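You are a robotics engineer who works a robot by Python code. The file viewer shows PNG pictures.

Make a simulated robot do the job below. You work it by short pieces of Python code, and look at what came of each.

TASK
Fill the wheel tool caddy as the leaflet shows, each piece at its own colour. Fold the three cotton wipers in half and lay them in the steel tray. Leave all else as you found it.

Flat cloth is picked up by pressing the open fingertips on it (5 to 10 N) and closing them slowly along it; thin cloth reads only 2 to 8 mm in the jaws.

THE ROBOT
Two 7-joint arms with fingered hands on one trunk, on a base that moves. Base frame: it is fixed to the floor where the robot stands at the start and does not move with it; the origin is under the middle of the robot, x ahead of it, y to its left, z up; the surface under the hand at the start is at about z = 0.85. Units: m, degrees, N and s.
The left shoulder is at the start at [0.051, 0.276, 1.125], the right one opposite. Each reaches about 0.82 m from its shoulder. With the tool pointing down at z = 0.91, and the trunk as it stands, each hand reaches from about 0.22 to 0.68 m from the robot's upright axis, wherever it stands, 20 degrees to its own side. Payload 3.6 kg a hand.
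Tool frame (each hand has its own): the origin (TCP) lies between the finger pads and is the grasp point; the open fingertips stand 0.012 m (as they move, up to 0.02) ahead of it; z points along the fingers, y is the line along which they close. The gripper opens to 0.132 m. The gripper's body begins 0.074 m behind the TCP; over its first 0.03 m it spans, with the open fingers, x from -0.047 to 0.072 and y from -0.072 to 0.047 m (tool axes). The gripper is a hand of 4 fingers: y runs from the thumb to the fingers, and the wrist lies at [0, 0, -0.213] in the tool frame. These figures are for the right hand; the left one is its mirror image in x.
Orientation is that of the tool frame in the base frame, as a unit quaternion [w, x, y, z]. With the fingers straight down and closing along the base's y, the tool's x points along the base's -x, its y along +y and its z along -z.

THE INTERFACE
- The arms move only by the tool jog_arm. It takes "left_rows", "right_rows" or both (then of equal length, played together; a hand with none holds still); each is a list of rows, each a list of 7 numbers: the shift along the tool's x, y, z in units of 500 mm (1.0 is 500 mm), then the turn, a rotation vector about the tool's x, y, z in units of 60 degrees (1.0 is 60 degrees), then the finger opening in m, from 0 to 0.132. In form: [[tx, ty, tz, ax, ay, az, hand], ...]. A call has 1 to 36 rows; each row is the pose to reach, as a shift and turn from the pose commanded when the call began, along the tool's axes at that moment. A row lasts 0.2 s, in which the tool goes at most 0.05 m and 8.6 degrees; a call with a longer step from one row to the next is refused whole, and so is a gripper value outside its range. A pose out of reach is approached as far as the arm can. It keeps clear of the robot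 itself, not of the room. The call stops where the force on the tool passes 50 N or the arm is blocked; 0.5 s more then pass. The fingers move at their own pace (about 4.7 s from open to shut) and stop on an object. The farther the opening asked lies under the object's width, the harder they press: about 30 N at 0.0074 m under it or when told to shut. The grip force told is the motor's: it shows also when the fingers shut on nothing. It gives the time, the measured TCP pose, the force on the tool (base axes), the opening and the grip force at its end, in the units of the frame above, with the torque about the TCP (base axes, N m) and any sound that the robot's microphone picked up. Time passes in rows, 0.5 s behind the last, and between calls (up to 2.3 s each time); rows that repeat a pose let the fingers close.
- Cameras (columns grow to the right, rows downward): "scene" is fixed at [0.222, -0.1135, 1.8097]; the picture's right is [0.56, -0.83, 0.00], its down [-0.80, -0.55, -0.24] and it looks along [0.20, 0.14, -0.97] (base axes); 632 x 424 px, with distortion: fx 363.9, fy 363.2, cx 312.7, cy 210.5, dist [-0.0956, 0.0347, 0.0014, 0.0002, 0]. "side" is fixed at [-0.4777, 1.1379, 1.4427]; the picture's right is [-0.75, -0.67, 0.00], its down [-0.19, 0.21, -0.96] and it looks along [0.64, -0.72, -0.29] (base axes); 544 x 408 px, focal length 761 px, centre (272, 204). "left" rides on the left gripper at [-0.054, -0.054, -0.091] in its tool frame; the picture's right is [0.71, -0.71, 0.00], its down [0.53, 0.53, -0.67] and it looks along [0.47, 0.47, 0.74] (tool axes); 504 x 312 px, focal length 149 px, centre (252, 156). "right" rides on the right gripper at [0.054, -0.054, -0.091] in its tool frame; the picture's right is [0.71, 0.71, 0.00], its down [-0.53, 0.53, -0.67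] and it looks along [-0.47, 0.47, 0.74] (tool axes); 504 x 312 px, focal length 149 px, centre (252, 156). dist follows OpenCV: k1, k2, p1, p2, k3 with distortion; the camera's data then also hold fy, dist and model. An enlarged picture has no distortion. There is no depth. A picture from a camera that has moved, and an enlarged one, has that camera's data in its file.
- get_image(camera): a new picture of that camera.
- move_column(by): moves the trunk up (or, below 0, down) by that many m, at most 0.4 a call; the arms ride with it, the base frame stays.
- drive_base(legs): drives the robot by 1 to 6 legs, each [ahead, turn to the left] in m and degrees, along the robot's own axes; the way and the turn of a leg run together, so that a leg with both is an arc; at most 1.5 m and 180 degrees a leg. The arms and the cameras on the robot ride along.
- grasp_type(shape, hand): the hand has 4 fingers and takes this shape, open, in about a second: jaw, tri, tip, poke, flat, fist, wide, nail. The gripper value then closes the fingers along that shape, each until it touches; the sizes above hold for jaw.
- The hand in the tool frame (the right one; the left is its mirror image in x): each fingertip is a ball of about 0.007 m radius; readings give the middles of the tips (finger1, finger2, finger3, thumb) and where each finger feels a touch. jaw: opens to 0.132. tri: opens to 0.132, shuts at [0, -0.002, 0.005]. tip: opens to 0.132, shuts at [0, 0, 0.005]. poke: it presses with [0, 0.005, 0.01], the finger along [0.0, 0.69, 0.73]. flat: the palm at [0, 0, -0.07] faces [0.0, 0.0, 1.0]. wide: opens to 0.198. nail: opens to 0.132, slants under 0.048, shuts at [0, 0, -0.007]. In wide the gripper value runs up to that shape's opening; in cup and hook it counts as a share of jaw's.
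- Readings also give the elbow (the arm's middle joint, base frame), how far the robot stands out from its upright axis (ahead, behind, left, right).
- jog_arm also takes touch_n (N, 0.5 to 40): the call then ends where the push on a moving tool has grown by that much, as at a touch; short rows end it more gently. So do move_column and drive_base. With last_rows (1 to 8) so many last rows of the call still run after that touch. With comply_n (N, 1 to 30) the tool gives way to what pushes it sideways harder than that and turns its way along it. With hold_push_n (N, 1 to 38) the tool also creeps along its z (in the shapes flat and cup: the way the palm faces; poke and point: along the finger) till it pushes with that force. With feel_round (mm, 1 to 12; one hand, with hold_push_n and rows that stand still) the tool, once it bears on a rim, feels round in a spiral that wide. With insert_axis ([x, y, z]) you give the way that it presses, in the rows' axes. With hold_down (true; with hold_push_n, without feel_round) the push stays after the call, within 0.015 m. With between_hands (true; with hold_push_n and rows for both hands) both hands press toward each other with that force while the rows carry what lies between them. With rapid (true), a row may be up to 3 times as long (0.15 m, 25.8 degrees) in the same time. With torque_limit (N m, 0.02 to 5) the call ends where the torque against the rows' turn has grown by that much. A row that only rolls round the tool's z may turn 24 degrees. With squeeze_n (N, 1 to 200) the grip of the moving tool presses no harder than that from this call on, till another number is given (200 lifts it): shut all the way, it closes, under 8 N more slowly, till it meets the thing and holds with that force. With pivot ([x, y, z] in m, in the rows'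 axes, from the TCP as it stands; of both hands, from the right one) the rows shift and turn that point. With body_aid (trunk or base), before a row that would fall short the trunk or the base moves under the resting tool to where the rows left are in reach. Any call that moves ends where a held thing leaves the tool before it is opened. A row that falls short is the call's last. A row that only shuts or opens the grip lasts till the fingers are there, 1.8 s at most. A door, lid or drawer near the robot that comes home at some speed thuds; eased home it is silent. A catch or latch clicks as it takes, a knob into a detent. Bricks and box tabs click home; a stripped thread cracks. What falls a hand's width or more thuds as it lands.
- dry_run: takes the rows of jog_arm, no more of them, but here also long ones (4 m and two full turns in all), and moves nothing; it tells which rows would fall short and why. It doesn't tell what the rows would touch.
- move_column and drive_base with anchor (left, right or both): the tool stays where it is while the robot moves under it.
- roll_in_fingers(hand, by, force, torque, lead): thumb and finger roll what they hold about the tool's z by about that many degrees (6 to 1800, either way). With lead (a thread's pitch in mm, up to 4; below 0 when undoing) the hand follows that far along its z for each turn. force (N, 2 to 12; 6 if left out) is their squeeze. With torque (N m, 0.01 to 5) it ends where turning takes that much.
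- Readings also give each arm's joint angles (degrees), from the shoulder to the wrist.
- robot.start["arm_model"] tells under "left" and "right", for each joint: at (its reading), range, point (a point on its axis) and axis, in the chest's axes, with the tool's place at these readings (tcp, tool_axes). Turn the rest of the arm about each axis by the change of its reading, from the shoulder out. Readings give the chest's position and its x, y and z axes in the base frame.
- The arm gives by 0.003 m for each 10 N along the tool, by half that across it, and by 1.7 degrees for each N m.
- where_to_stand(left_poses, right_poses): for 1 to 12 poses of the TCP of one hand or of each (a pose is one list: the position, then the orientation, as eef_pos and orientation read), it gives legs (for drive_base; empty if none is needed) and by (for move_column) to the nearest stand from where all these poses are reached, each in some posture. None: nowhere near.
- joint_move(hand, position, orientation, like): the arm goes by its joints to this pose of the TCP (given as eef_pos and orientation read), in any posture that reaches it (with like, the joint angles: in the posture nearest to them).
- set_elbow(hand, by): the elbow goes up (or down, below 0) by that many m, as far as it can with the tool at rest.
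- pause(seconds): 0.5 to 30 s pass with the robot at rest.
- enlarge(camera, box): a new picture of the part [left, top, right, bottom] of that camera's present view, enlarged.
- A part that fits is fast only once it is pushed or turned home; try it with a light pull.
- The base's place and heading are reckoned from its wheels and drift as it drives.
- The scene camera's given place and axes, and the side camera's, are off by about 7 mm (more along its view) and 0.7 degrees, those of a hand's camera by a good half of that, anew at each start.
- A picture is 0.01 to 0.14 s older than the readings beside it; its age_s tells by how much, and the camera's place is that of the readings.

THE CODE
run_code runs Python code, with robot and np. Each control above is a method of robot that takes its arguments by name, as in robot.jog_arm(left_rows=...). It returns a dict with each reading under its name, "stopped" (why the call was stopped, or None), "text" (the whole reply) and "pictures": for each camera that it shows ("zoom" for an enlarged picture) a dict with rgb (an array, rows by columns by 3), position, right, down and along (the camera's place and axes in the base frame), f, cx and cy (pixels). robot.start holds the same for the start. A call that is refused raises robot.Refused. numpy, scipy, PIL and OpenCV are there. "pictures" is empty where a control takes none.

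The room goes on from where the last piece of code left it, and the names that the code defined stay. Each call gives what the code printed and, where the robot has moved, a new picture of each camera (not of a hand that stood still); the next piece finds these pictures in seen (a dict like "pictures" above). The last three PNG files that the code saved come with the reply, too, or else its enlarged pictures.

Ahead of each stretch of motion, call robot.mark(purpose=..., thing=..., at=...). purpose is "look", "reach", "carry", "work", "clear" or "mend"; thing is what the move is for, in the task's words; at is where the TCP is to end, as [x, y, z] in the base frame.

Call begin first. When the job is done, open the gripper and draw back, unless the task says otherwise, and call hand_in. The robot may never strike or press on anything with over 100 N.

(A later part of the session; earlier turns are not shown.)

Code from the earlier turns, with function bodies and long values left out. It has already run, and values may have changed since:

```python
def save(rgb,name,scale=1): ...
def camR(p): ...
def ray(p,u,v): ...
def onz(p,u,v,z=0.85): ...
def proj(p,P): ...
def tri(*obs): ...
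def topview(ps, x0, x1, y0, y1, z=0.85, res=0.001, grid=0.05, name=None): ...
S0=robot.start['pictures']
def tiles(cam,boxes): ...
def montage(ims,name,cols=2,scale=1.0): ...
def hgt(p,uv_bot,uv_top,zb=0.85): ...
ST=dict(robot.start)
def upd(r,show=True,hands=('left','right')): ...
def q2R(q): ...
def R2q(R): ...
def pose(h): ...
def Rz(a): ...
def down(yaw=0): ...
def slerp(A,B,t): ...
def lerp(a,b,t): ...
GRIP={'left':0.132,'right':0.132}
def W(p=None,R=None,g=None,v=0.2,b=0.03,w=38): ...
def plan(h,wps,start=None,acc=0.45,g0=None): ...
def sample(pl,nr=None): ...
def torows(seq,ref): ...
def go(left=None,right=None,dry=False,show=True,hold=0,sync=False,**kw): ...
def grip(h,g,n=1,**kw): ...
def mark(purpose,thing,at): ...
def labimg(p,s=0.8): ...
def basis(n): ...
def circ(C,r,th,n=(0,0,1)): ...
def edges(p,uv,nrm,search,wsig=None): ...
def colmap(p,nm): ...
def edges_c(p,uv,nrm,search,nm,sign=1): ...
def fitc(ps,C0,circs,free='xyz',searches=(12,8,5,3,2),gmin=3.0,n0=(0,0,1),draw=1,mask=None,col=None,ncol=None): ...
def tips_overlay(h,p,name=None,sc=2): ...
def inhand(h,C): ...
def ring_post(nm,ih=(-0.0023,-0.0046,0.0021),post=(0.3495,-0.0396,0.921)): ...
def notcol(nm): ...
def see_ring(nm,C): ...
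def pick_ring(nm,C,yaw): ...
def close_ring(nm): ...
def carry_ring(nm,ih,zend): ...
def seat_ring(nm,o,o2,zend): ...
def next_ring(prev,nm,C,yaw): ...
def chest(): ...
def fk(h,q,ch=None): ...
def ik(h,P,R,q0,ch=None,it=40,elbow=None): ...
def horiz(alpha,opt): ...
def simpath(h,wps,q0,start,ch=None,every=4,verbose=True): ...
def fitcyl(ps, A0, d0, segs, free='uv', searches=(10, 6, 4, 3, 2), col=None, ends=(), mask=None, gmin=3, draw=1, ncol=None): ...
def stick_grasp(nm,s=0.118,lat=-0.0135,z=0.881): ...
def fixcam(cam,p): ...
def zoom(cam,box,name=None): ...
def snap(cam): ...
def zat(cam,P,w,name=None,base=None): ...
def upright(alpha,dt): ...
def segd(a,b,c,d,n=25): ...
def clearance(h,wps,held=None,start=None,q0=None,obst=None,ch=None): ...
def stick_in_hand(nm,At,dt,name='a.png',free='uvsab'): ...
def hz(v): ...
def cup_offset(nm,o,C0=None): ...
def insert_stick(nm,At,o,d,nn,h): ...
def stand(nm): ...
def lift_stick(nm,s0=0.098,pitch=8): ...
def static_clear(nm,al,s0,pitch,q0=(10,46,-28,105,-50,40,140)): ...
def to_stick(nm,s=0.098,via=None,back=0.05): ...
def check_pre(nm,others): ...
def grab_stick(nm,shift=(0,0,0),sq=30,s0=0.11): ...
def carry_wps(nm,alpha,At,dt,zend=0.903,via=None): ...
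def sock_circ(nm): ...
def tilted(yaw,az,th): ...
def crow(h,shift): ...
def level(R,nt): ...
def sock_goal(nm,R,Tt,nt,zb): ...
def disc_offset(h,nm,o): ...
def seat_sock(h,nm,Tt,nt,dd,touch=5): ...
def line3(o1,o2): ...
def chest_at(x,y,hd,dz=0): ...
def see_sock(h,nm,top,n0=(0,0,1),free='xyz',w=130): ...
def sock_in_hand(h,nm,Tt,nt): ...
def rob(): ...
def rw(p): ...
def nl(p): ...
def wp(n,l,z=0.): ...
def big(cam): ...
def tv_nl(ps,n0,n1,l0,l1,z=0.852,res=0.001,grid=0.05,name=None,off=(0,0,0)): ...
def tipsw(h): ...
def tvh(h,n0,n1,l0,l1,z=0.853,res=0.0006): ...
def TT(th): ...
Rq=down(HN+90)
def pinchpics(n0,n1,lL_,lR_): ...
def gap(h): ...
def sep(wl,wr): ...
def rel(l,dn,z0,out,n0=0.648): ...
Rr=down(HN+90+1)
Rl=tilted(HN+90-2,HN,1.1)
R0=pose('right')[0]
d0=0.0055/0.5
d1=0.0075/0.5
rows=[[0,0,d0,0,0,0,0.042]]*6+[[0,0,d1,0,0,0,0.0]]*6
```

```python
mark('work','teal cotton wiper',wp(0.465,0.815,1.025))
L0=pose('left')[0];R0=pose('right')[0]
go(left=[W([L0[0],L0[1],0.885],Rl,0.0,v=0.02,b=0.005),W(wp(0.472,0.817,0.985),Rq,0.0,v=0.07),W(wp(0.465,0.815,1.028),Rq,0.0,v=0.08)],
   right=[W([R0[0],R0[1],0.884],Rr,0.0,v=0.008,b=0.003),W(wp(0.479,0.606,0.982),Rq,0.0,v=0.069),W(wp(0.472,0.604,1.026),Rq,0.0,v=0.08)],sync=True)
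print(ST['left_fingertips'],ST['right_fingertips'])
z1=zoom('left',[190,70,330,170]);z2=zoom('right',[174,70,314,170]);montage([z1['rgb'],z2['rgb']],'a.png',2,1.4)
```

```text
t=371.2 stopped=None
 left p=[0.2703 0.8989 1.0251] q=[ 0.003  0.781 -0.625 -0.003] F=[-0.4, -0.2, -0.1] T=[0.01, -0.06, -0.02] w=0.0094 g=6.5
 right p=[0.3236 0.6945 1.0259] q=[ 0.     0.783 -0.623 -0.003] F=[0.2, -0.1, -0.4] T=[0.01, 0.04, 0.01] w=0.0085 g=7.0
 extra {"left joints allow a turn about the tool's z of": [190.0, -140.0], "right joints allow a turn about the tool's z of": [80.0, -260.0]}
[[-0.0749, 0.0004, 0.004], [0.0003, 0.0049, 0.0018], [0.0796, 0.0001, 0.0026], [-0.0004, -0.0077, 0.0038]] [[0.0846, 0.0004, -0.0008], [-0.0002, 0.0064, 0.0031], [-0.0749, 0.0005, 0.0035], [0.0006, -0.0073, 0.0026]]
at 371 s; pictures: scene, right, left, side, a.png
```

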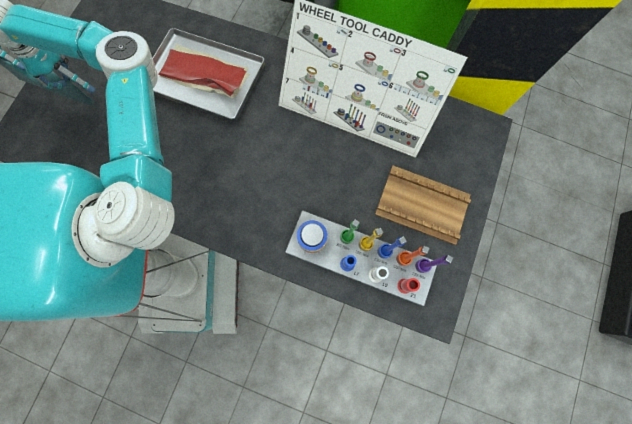

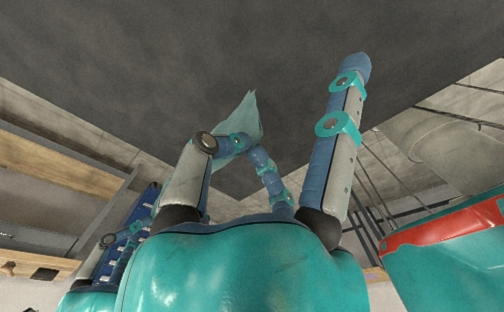

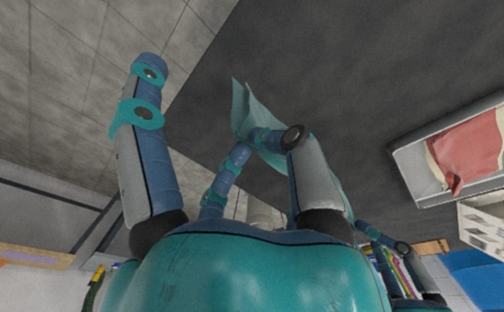

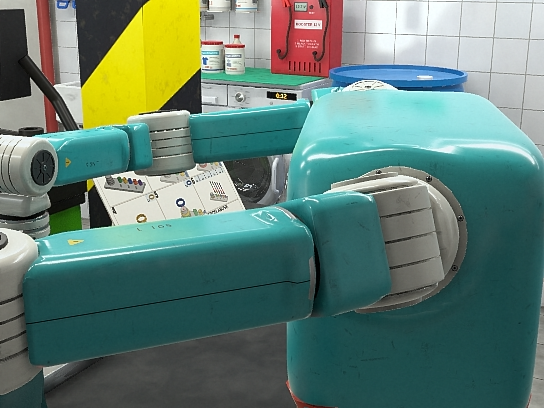

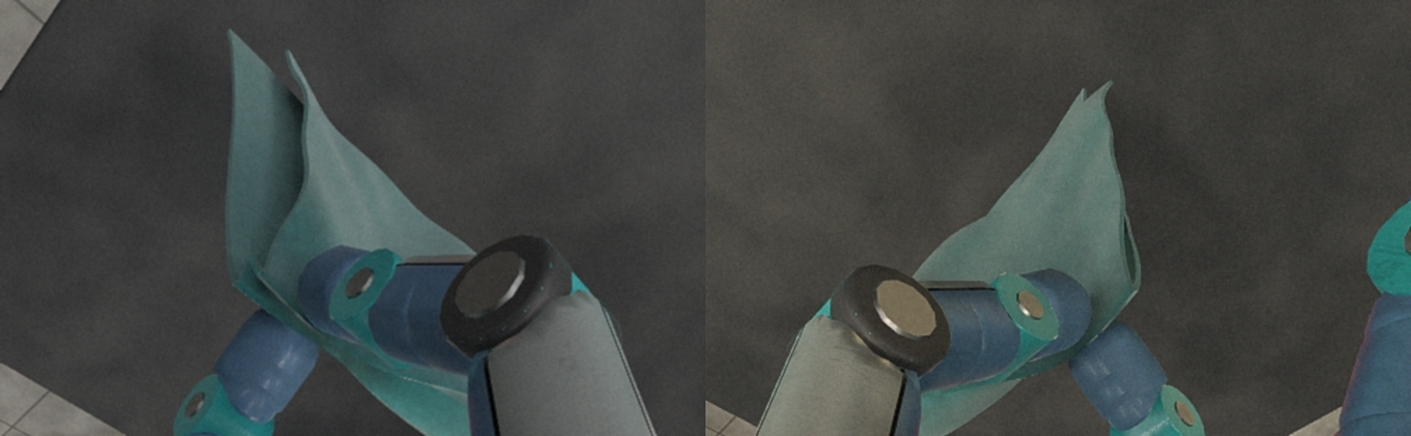

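```python
mark('carry','teal cotton wiper',wp(0.645,0.4715,0.892))
upd(robot.drive_base(legs=[[0,-23.5]]))
print(ST['robot x, y, heading'],nl(rob()[0]),nl(pose('left')[0]),nl(pose('right')[0]))
BL=big('left');BR=big('right')
a=tv_nl(BL,0.5,0.85,0.15,0.65,res=0.0008,z=0.881);b=tv_nl(BR,0.5,0.85,0.15,0.65,res=0.0008,z=0.881)
montage([a,b],'a.png',2,1.0)
zoom('side',[0,260,200,408],'c.png')
```

```text
t=373.7 stopped=None
 left p=[0.4406 0.7668 1.0246] q=[-0.003 -0.642  0.767  0.004] F=[-0.3, -0.4, 0.3] T=[0.04, -0.03, -0.02] w=0.0094 g=6.8
 right p=[0.411  0.5579 1.0257] q=[ 0.    -0.644  0.765  0.002] F=[-0.1, -0.1, -0.2] T=[0.02, -0.01, 0.01] w=0.0085 g=7.3
[-0.0205, 0.4118, 11.9] [0.0724 0.4059] [0.6014 0.6484] [0.5257 0.4515]
at 375 s; pictures: scene, right, left, side, a.png, c.png
```

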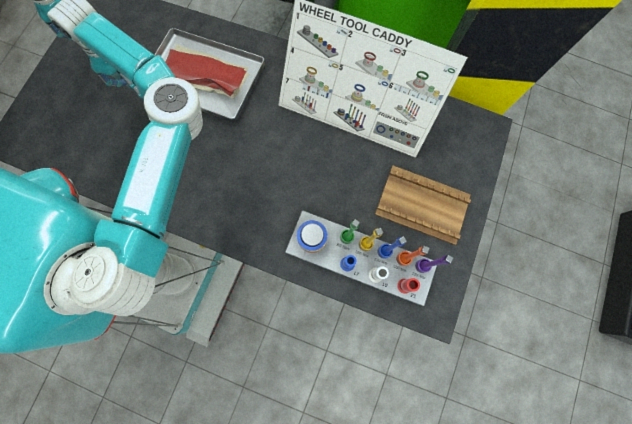

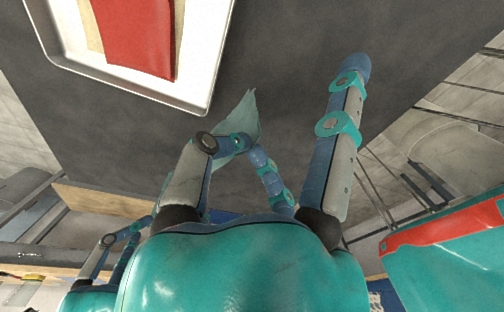

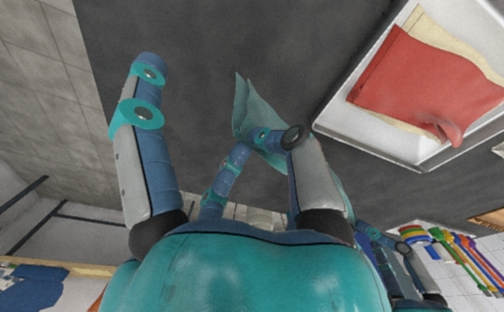

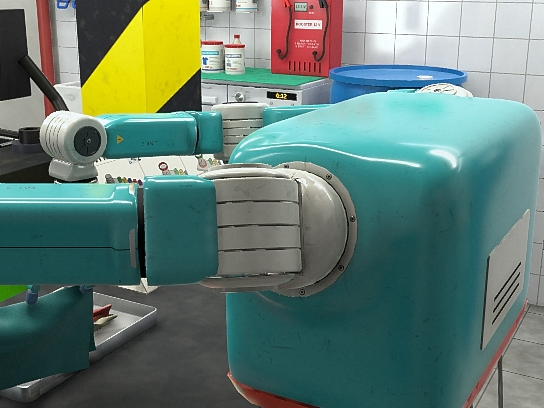

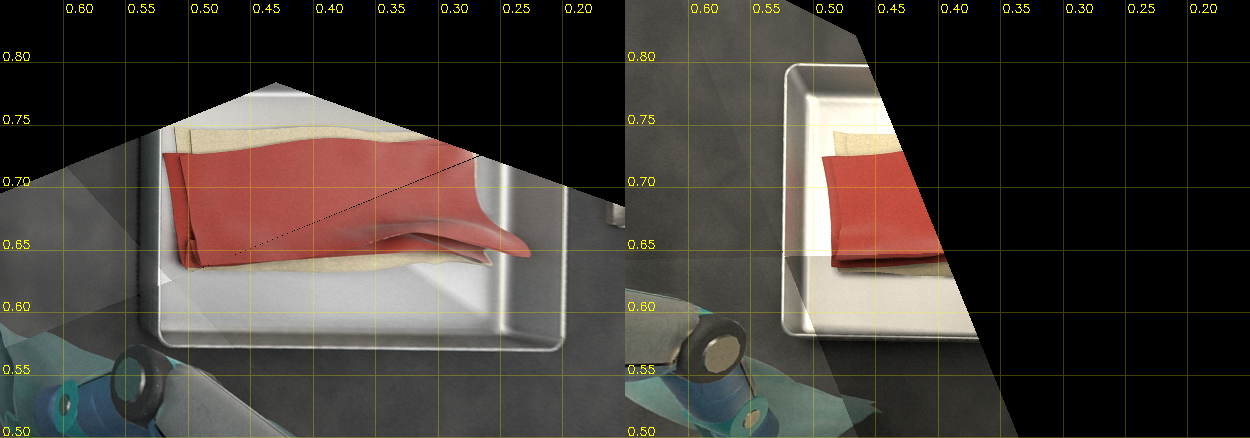

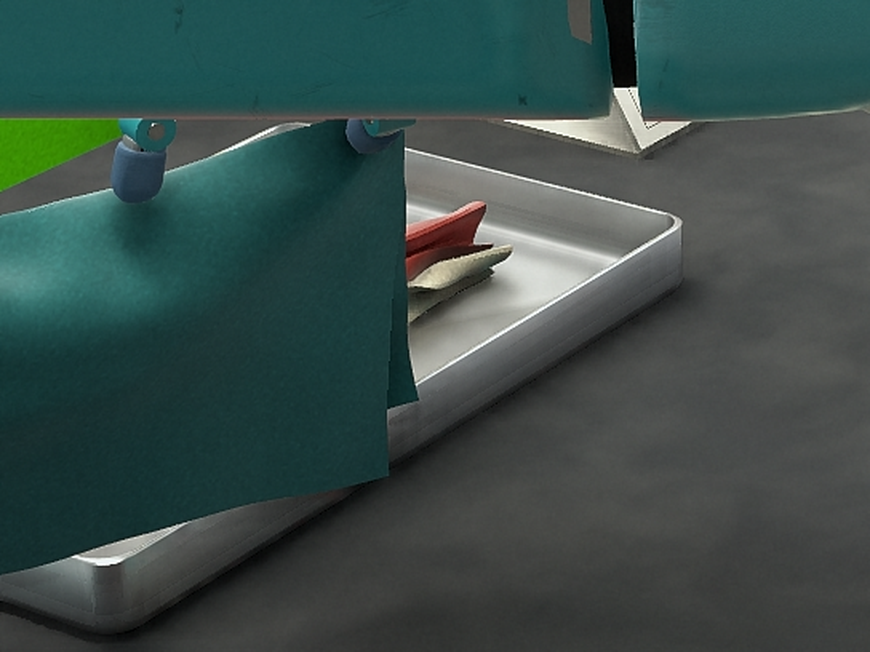

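```python
lL,lR,dnR=0.470,0.2585,0.007
wl=[W(wp(0.68,lL+0.05,1.028),Rz(-6)*TT(20),0.0,v=0.13),W(wp(0.745,lL,1.005),TT(35),0.0,v=0.10),W(wp(0.752,lL,0.982),TT(35),0.0,v=0.06)]
wr=[W(wp(0.68+dnR-0.022,lR+0.051,1.032),Rz(-6)*TT(20),0.0,v=0.17),W(wp(0.745+dnR,lR,1.018),TT(35),0.0,v=0.118),W(wp(0.752+dnR,lR,0.998),TT(35),0.0,v=0.053)]
go(left=wl,right=wr,sync=True,dry=True);print(sep(wl,wr))
```

```text
14 rows: every row is in reach
left fingertips at the last pose, as now bent (base frame): [[0.613, 0.701, 0.978], [0.624, 0.626, 0.977], [0.647, 0.548, 0.98], [0.636, 0.629, 0.983]]
right fingertips at the last pose, as now bent (base frame): [[0.7, 0.339, 0.998], [0.678, 0.421, 0.992], [0.667, 0.496, 0.995], [0.689, 0.424, 1.0]]
[0.209, 0.207, 0.207, 0.207, 0.208, 0.209, 0.211, 0.211, 0.211, 0.211, 0.212, 0.212, 0.212, 0.212]
at 375 s; pictures: scene, side
```

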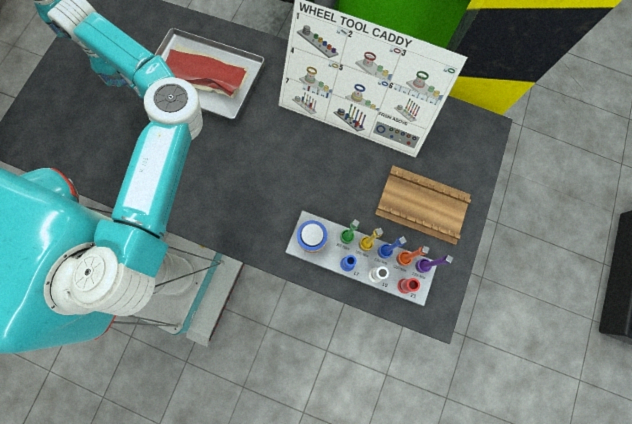

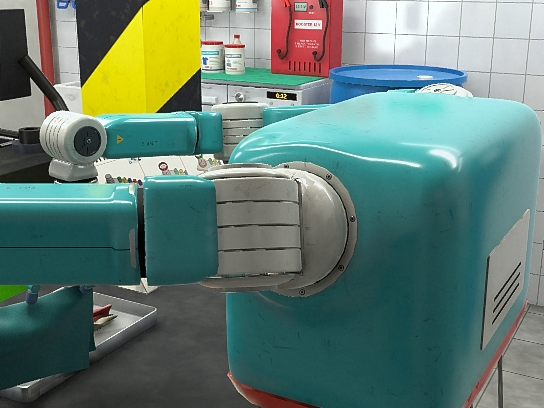

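```python
go(left=wl,right=wr,sync=True)
go(left=[W(wp(0.738,lL,0.968),TT(35),0.0,v=0.05,b=0.01),W(wp(0.664,lL,0.897),TT(33),0.0,v=0.07,b=0.015),W(wp(0.642,lL,0.886),TT(33),0.0,v=0.05)],
   right=[W(wp(0.738+dnR,lR,0.985),TT(35),0.0,v=0.05,b=0.01),W(wp(0.662+dnR,lR,0.910),TT(33),0.0,v=0.073,b=0.015),W(wp(0.638+dnR,lR,0.894),TT(33),0.0,v=0.058)],sync=True)
zoom('left',[100,20,410,230],'a.png');zoom('right',[94,20,404,230],'b.png');zoom('side',[0,275,160,395],'c.png')
```

```text
t=377.9 stopped=None
 left p=[0.6277 0.6263 0.9821] q=[-0.235  0.745 -0.595  0.186] F=[-0.1, 0.0, 0.7] T=[-0.01, 0.09, -0.04] w=0.0094 g=7.3
 right p=[0.6817 0.4219 0.9976] q=[-0.236  0.744 -0.596  0.187] F=[-0.1, 0.2, -0.3] T=[-0.02, -0.02, -0.01] w=0.0083 g=7.0
 extra {"left joints allow a turn about the tool's z of": [240.0, -130.0], "right joints allow a turn about the tool's z of": [140.0, -230.0]}
t=380.9 stopped=None
 left p=[0.5197 0.6022 0.8857] q=[-0.221  0.753 -0.594  0.178] F=[0.1, 0.3, 0.5] T=[-0.04, 0.06, -0.05] w=0.0094 g=7.1
 right p=[0.5703 0.3952 0.8941] q=[-0.222  0.752 -0.594  0.178] F=[-0.1, -0.2, -0.2] T=[0.02, -0.02, 0.01] w=0.0083 g=7.3
 extra {"left joints allow a turn about the tool's z of": [290.0, -110.0], "right joints allow a turn about the tool's z of": [130.0, -300.0]}
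at 381 s; pictures: scene, right, left, side, a.png, b.png, c.png
```

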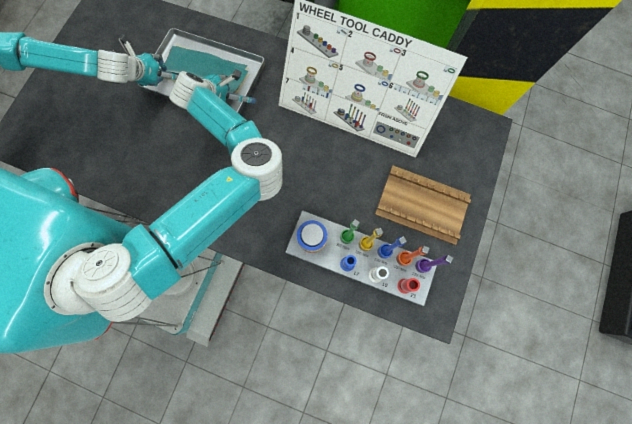

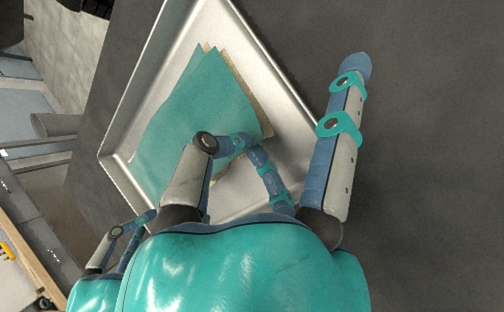

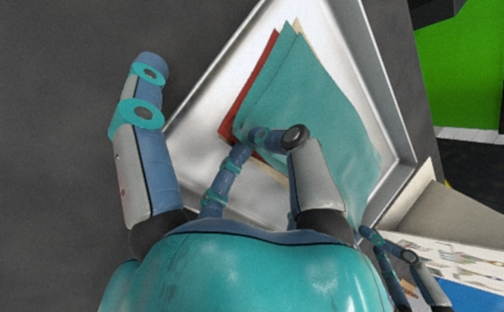

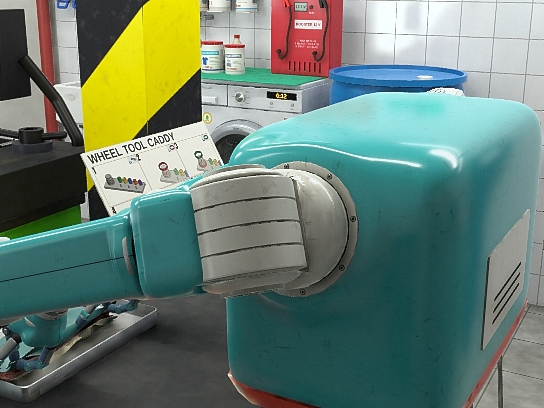

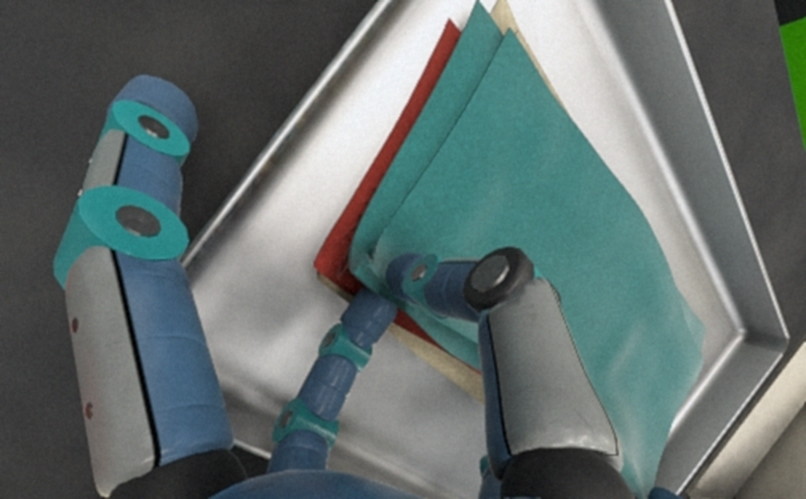

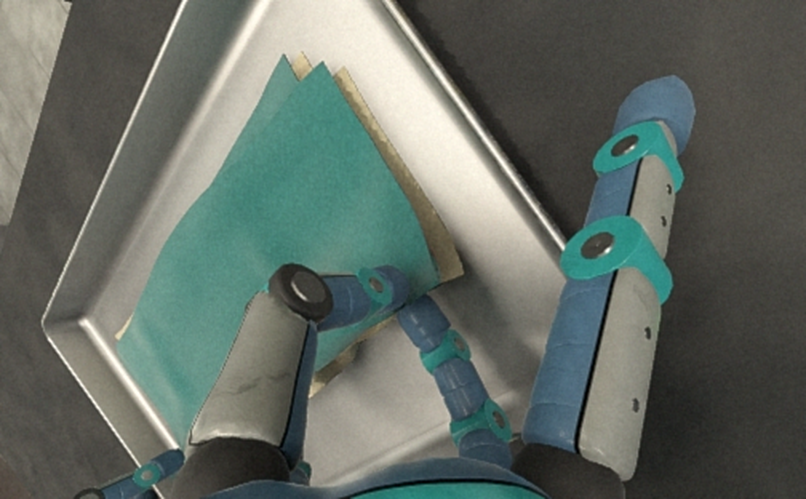

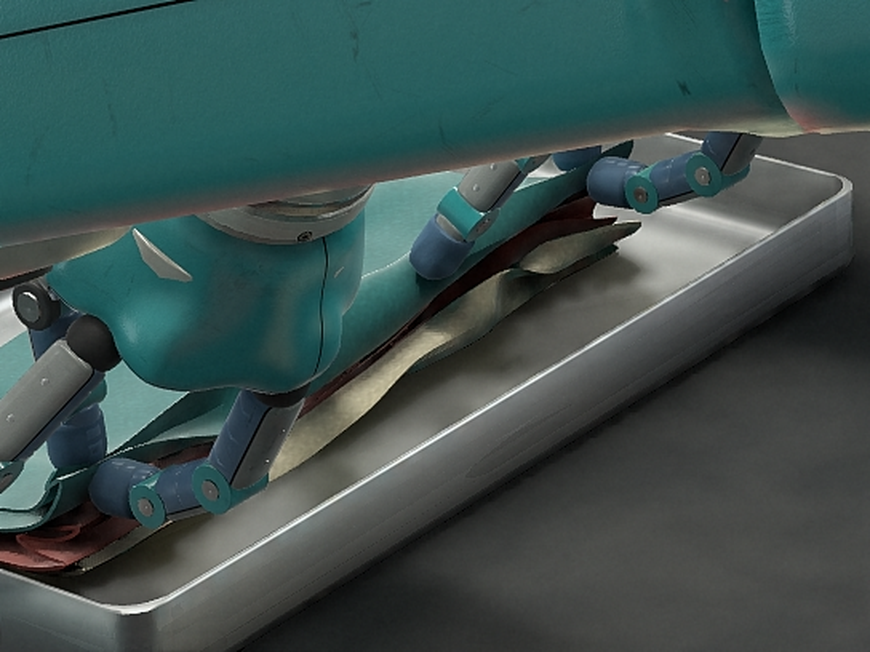

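```python
mark('clear','teal cotton wiper',wp(0.50,lL+0.04,1.02))
def rel(l,dn,z0,out,n0):
    return [W(wp(n0-0.003+dn,l,z0+0.005),TT(33),0.022,v=0.007,b=0.002),W(wp(n0-0.018+dn,l,z0+0.011),TT(33),0.028,v=0.03,b=0.005),W(wp(n0-0.04+dn,l,z0+0.04),TT(30),0.04,v=0.06,b=0.01),W(wp(0.50+dn,l+out,1.02),TT(15),0.075,v=0.12)]
go(left=rel(lL,0,0.886,0.04,0.642),right=rel(lR,dnR,0.894,-0.03,0.638),sync=True)
zoom('side',[0,280,150,392],'c.png')
BL=big('left');BR=big('right')
a=tv_nl(BL,0.55,0.82,0.18,0.56,z=0.868,res=0.0006);b=tv_nl(BR,0.55,0.82,0.18,0.56,z=0.868,res=0.0006)
montage([a,b],'a.png',2,1.0)
z1=zoom('left',[280,0,460,150]);z2=zoom('right',[50,0,230,150]);montage([z1['rgb'],z2['rgb']],'b.png',2,1.4)
```

```text
t=385.1 stopped=None
 left p=[0.373  0.6088 1.0194] q=[-0.105  0.774 -0.619  0.08 ] F=[-0.2, -0.1, 0.0] T=[0.01, -0.01, -0.01] w=0.0742 g=0.0
 right p=[0.4434 0.3371 1.0207] q=[-0.102  0.775 -0.619  0.08 ] F=[0.0, -0.1, -0.3] T=[0.02, -0.01, 0.0] w=0.0743 g=0.0
 extra {"left joints allow a turn about the tool's z of": [260.0, -90.0], "right joints allow a turn about the tool's z of": [100.0, -250.0]}
at 385 s; pictures: scene, right, left, side, c.png, a.png, b.png
```

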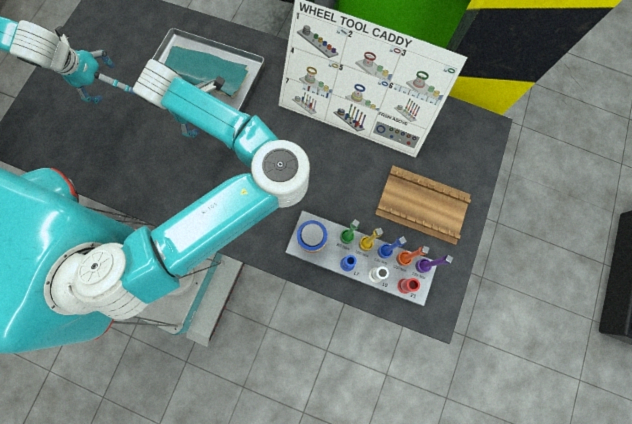

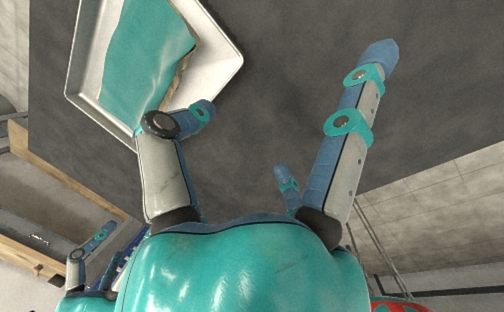

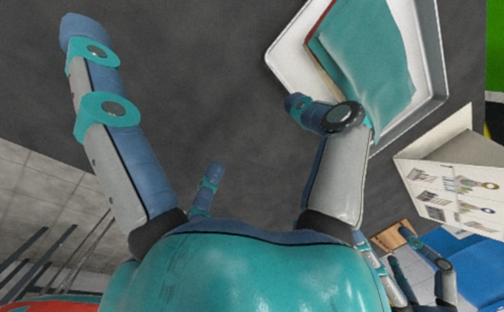

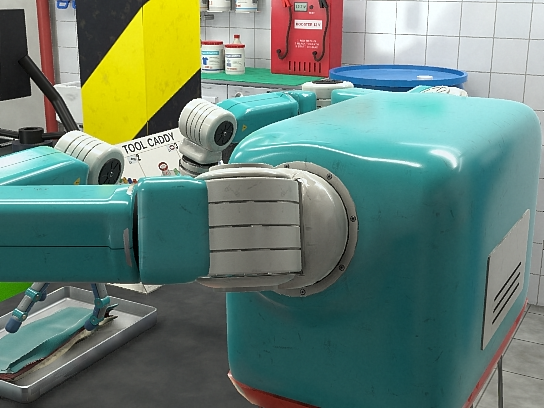

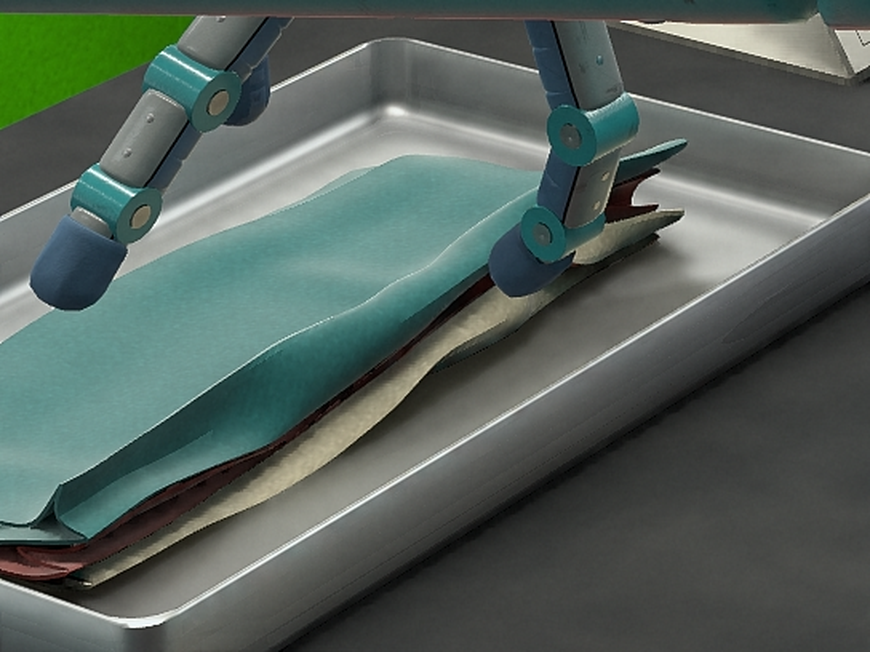

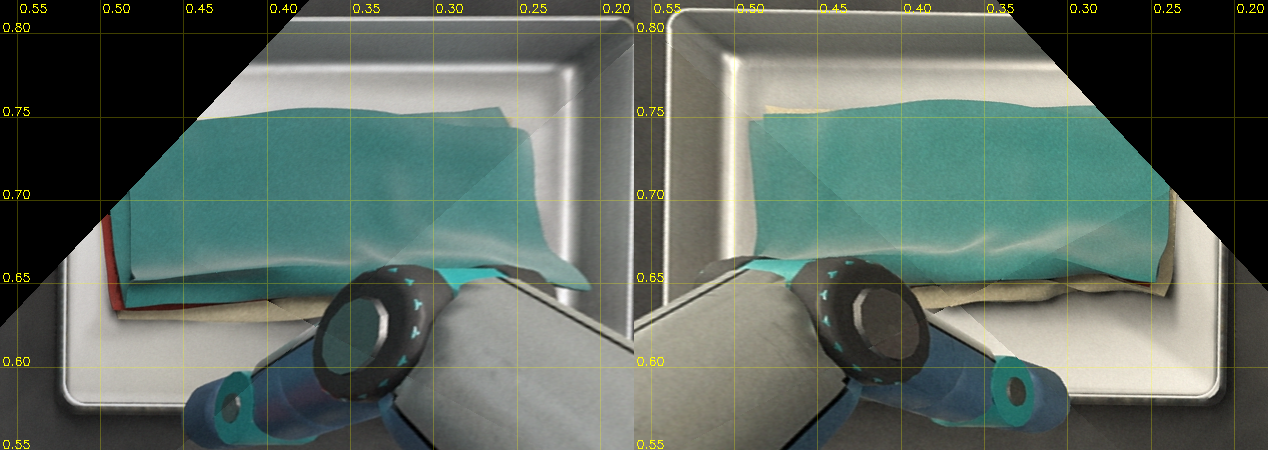

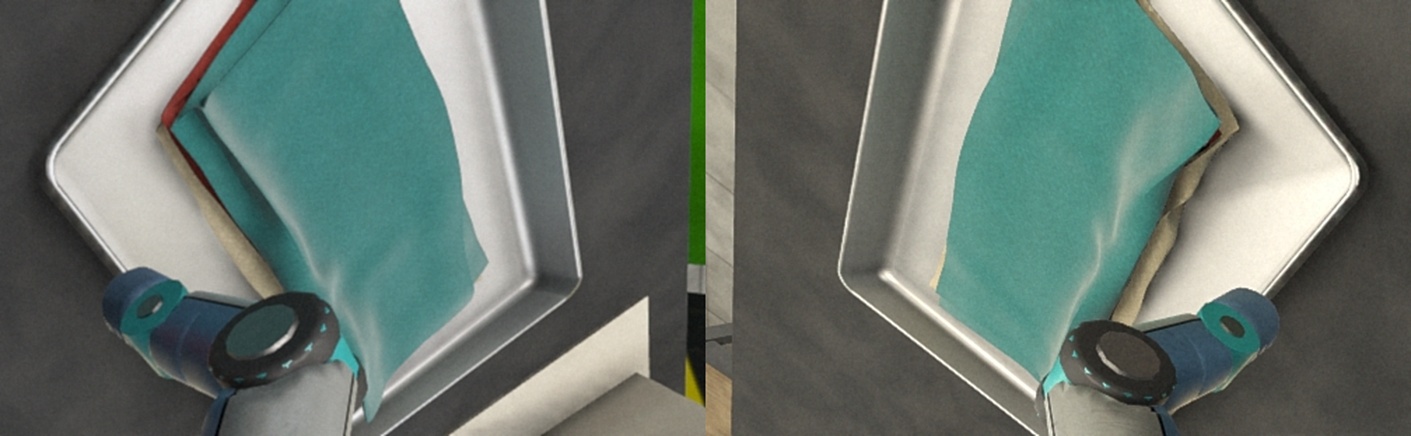

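```python
zoom('scene',[280,195,450,320],'a.png')
zoom('scene',[135,20,275,125],'b.png')
p=robot.get_image(camera='scene')['pictures']['scene']
montage([S0['scene']['rgb'],p['rgb']],'c.png',2,1.2)
```

```text
at 385 s; pictures: a.png, b.png, c.png
```

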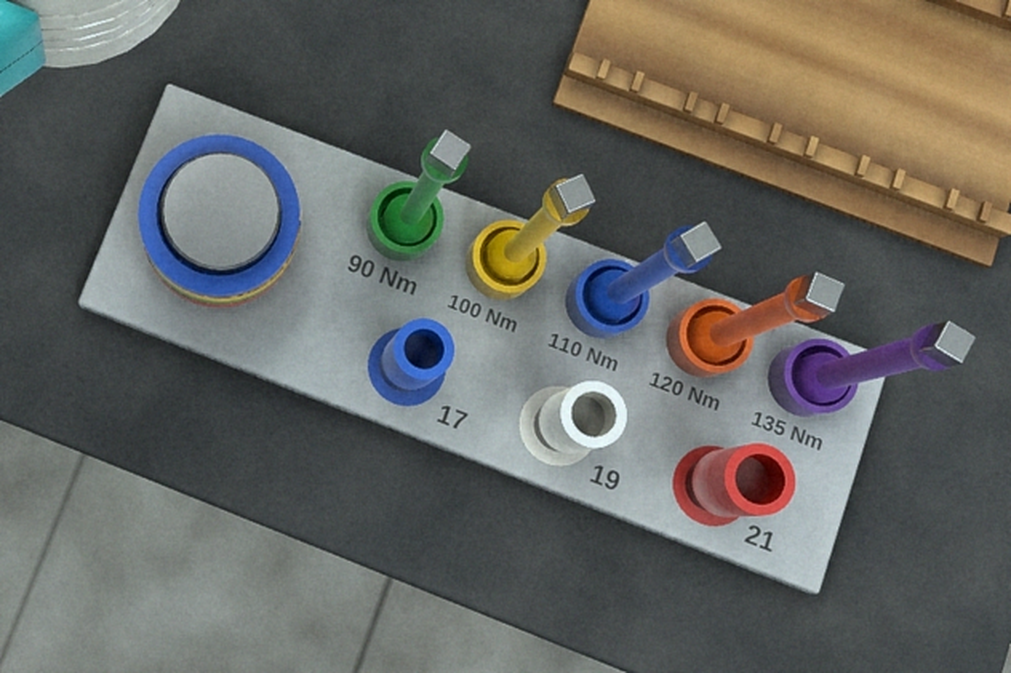

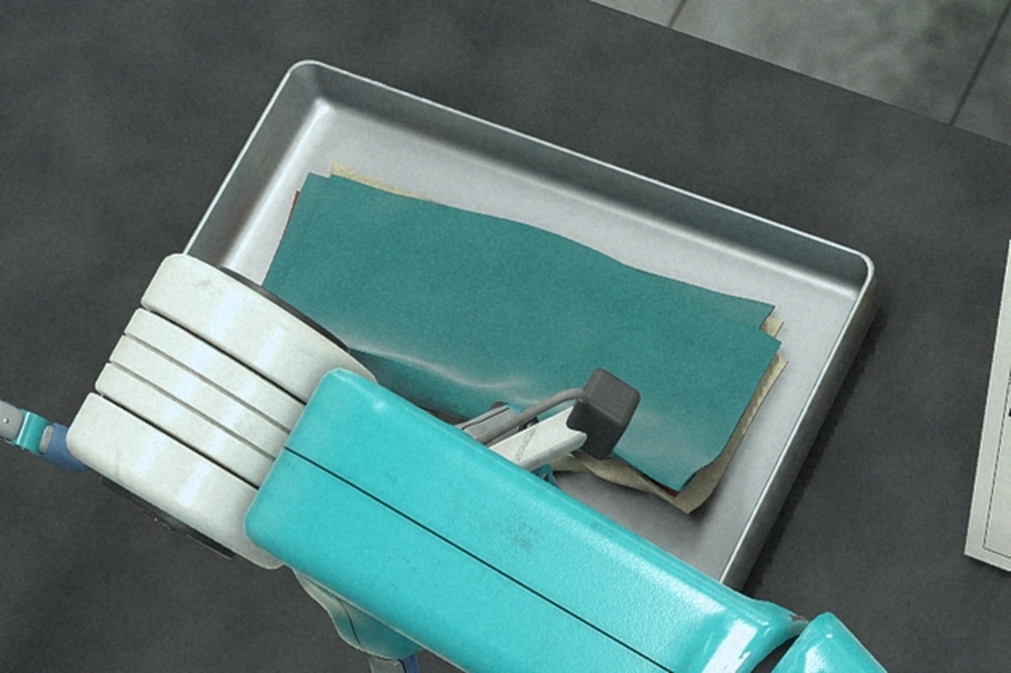

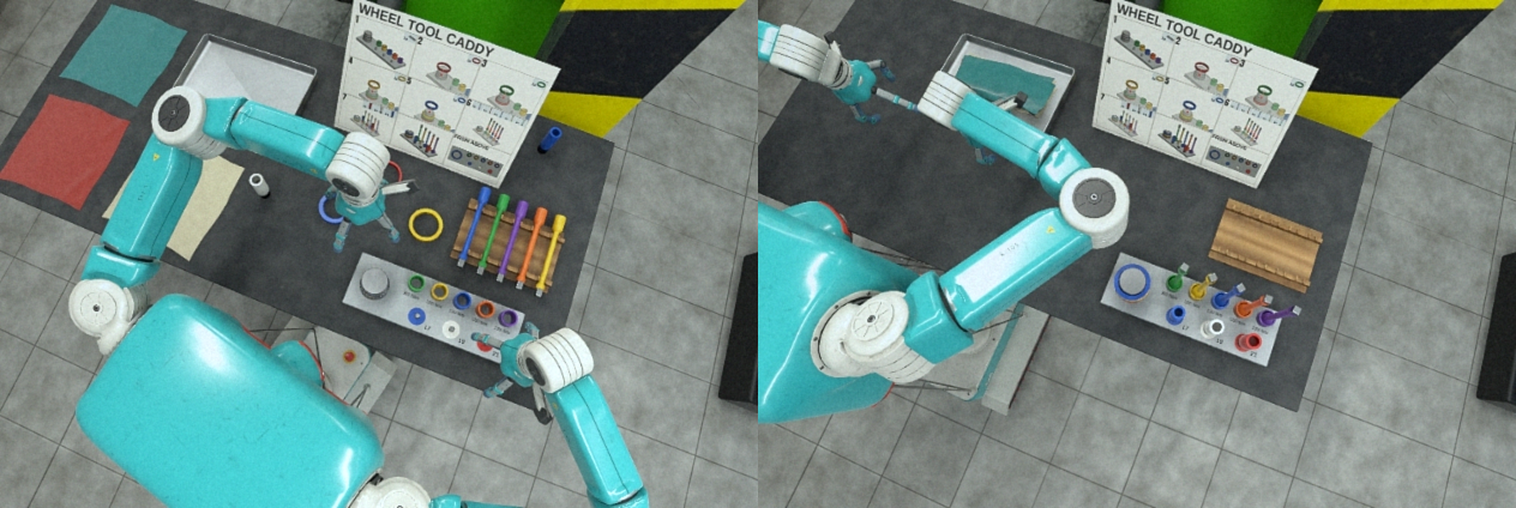

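Request:
hand_in()

```text
Handed in.
```

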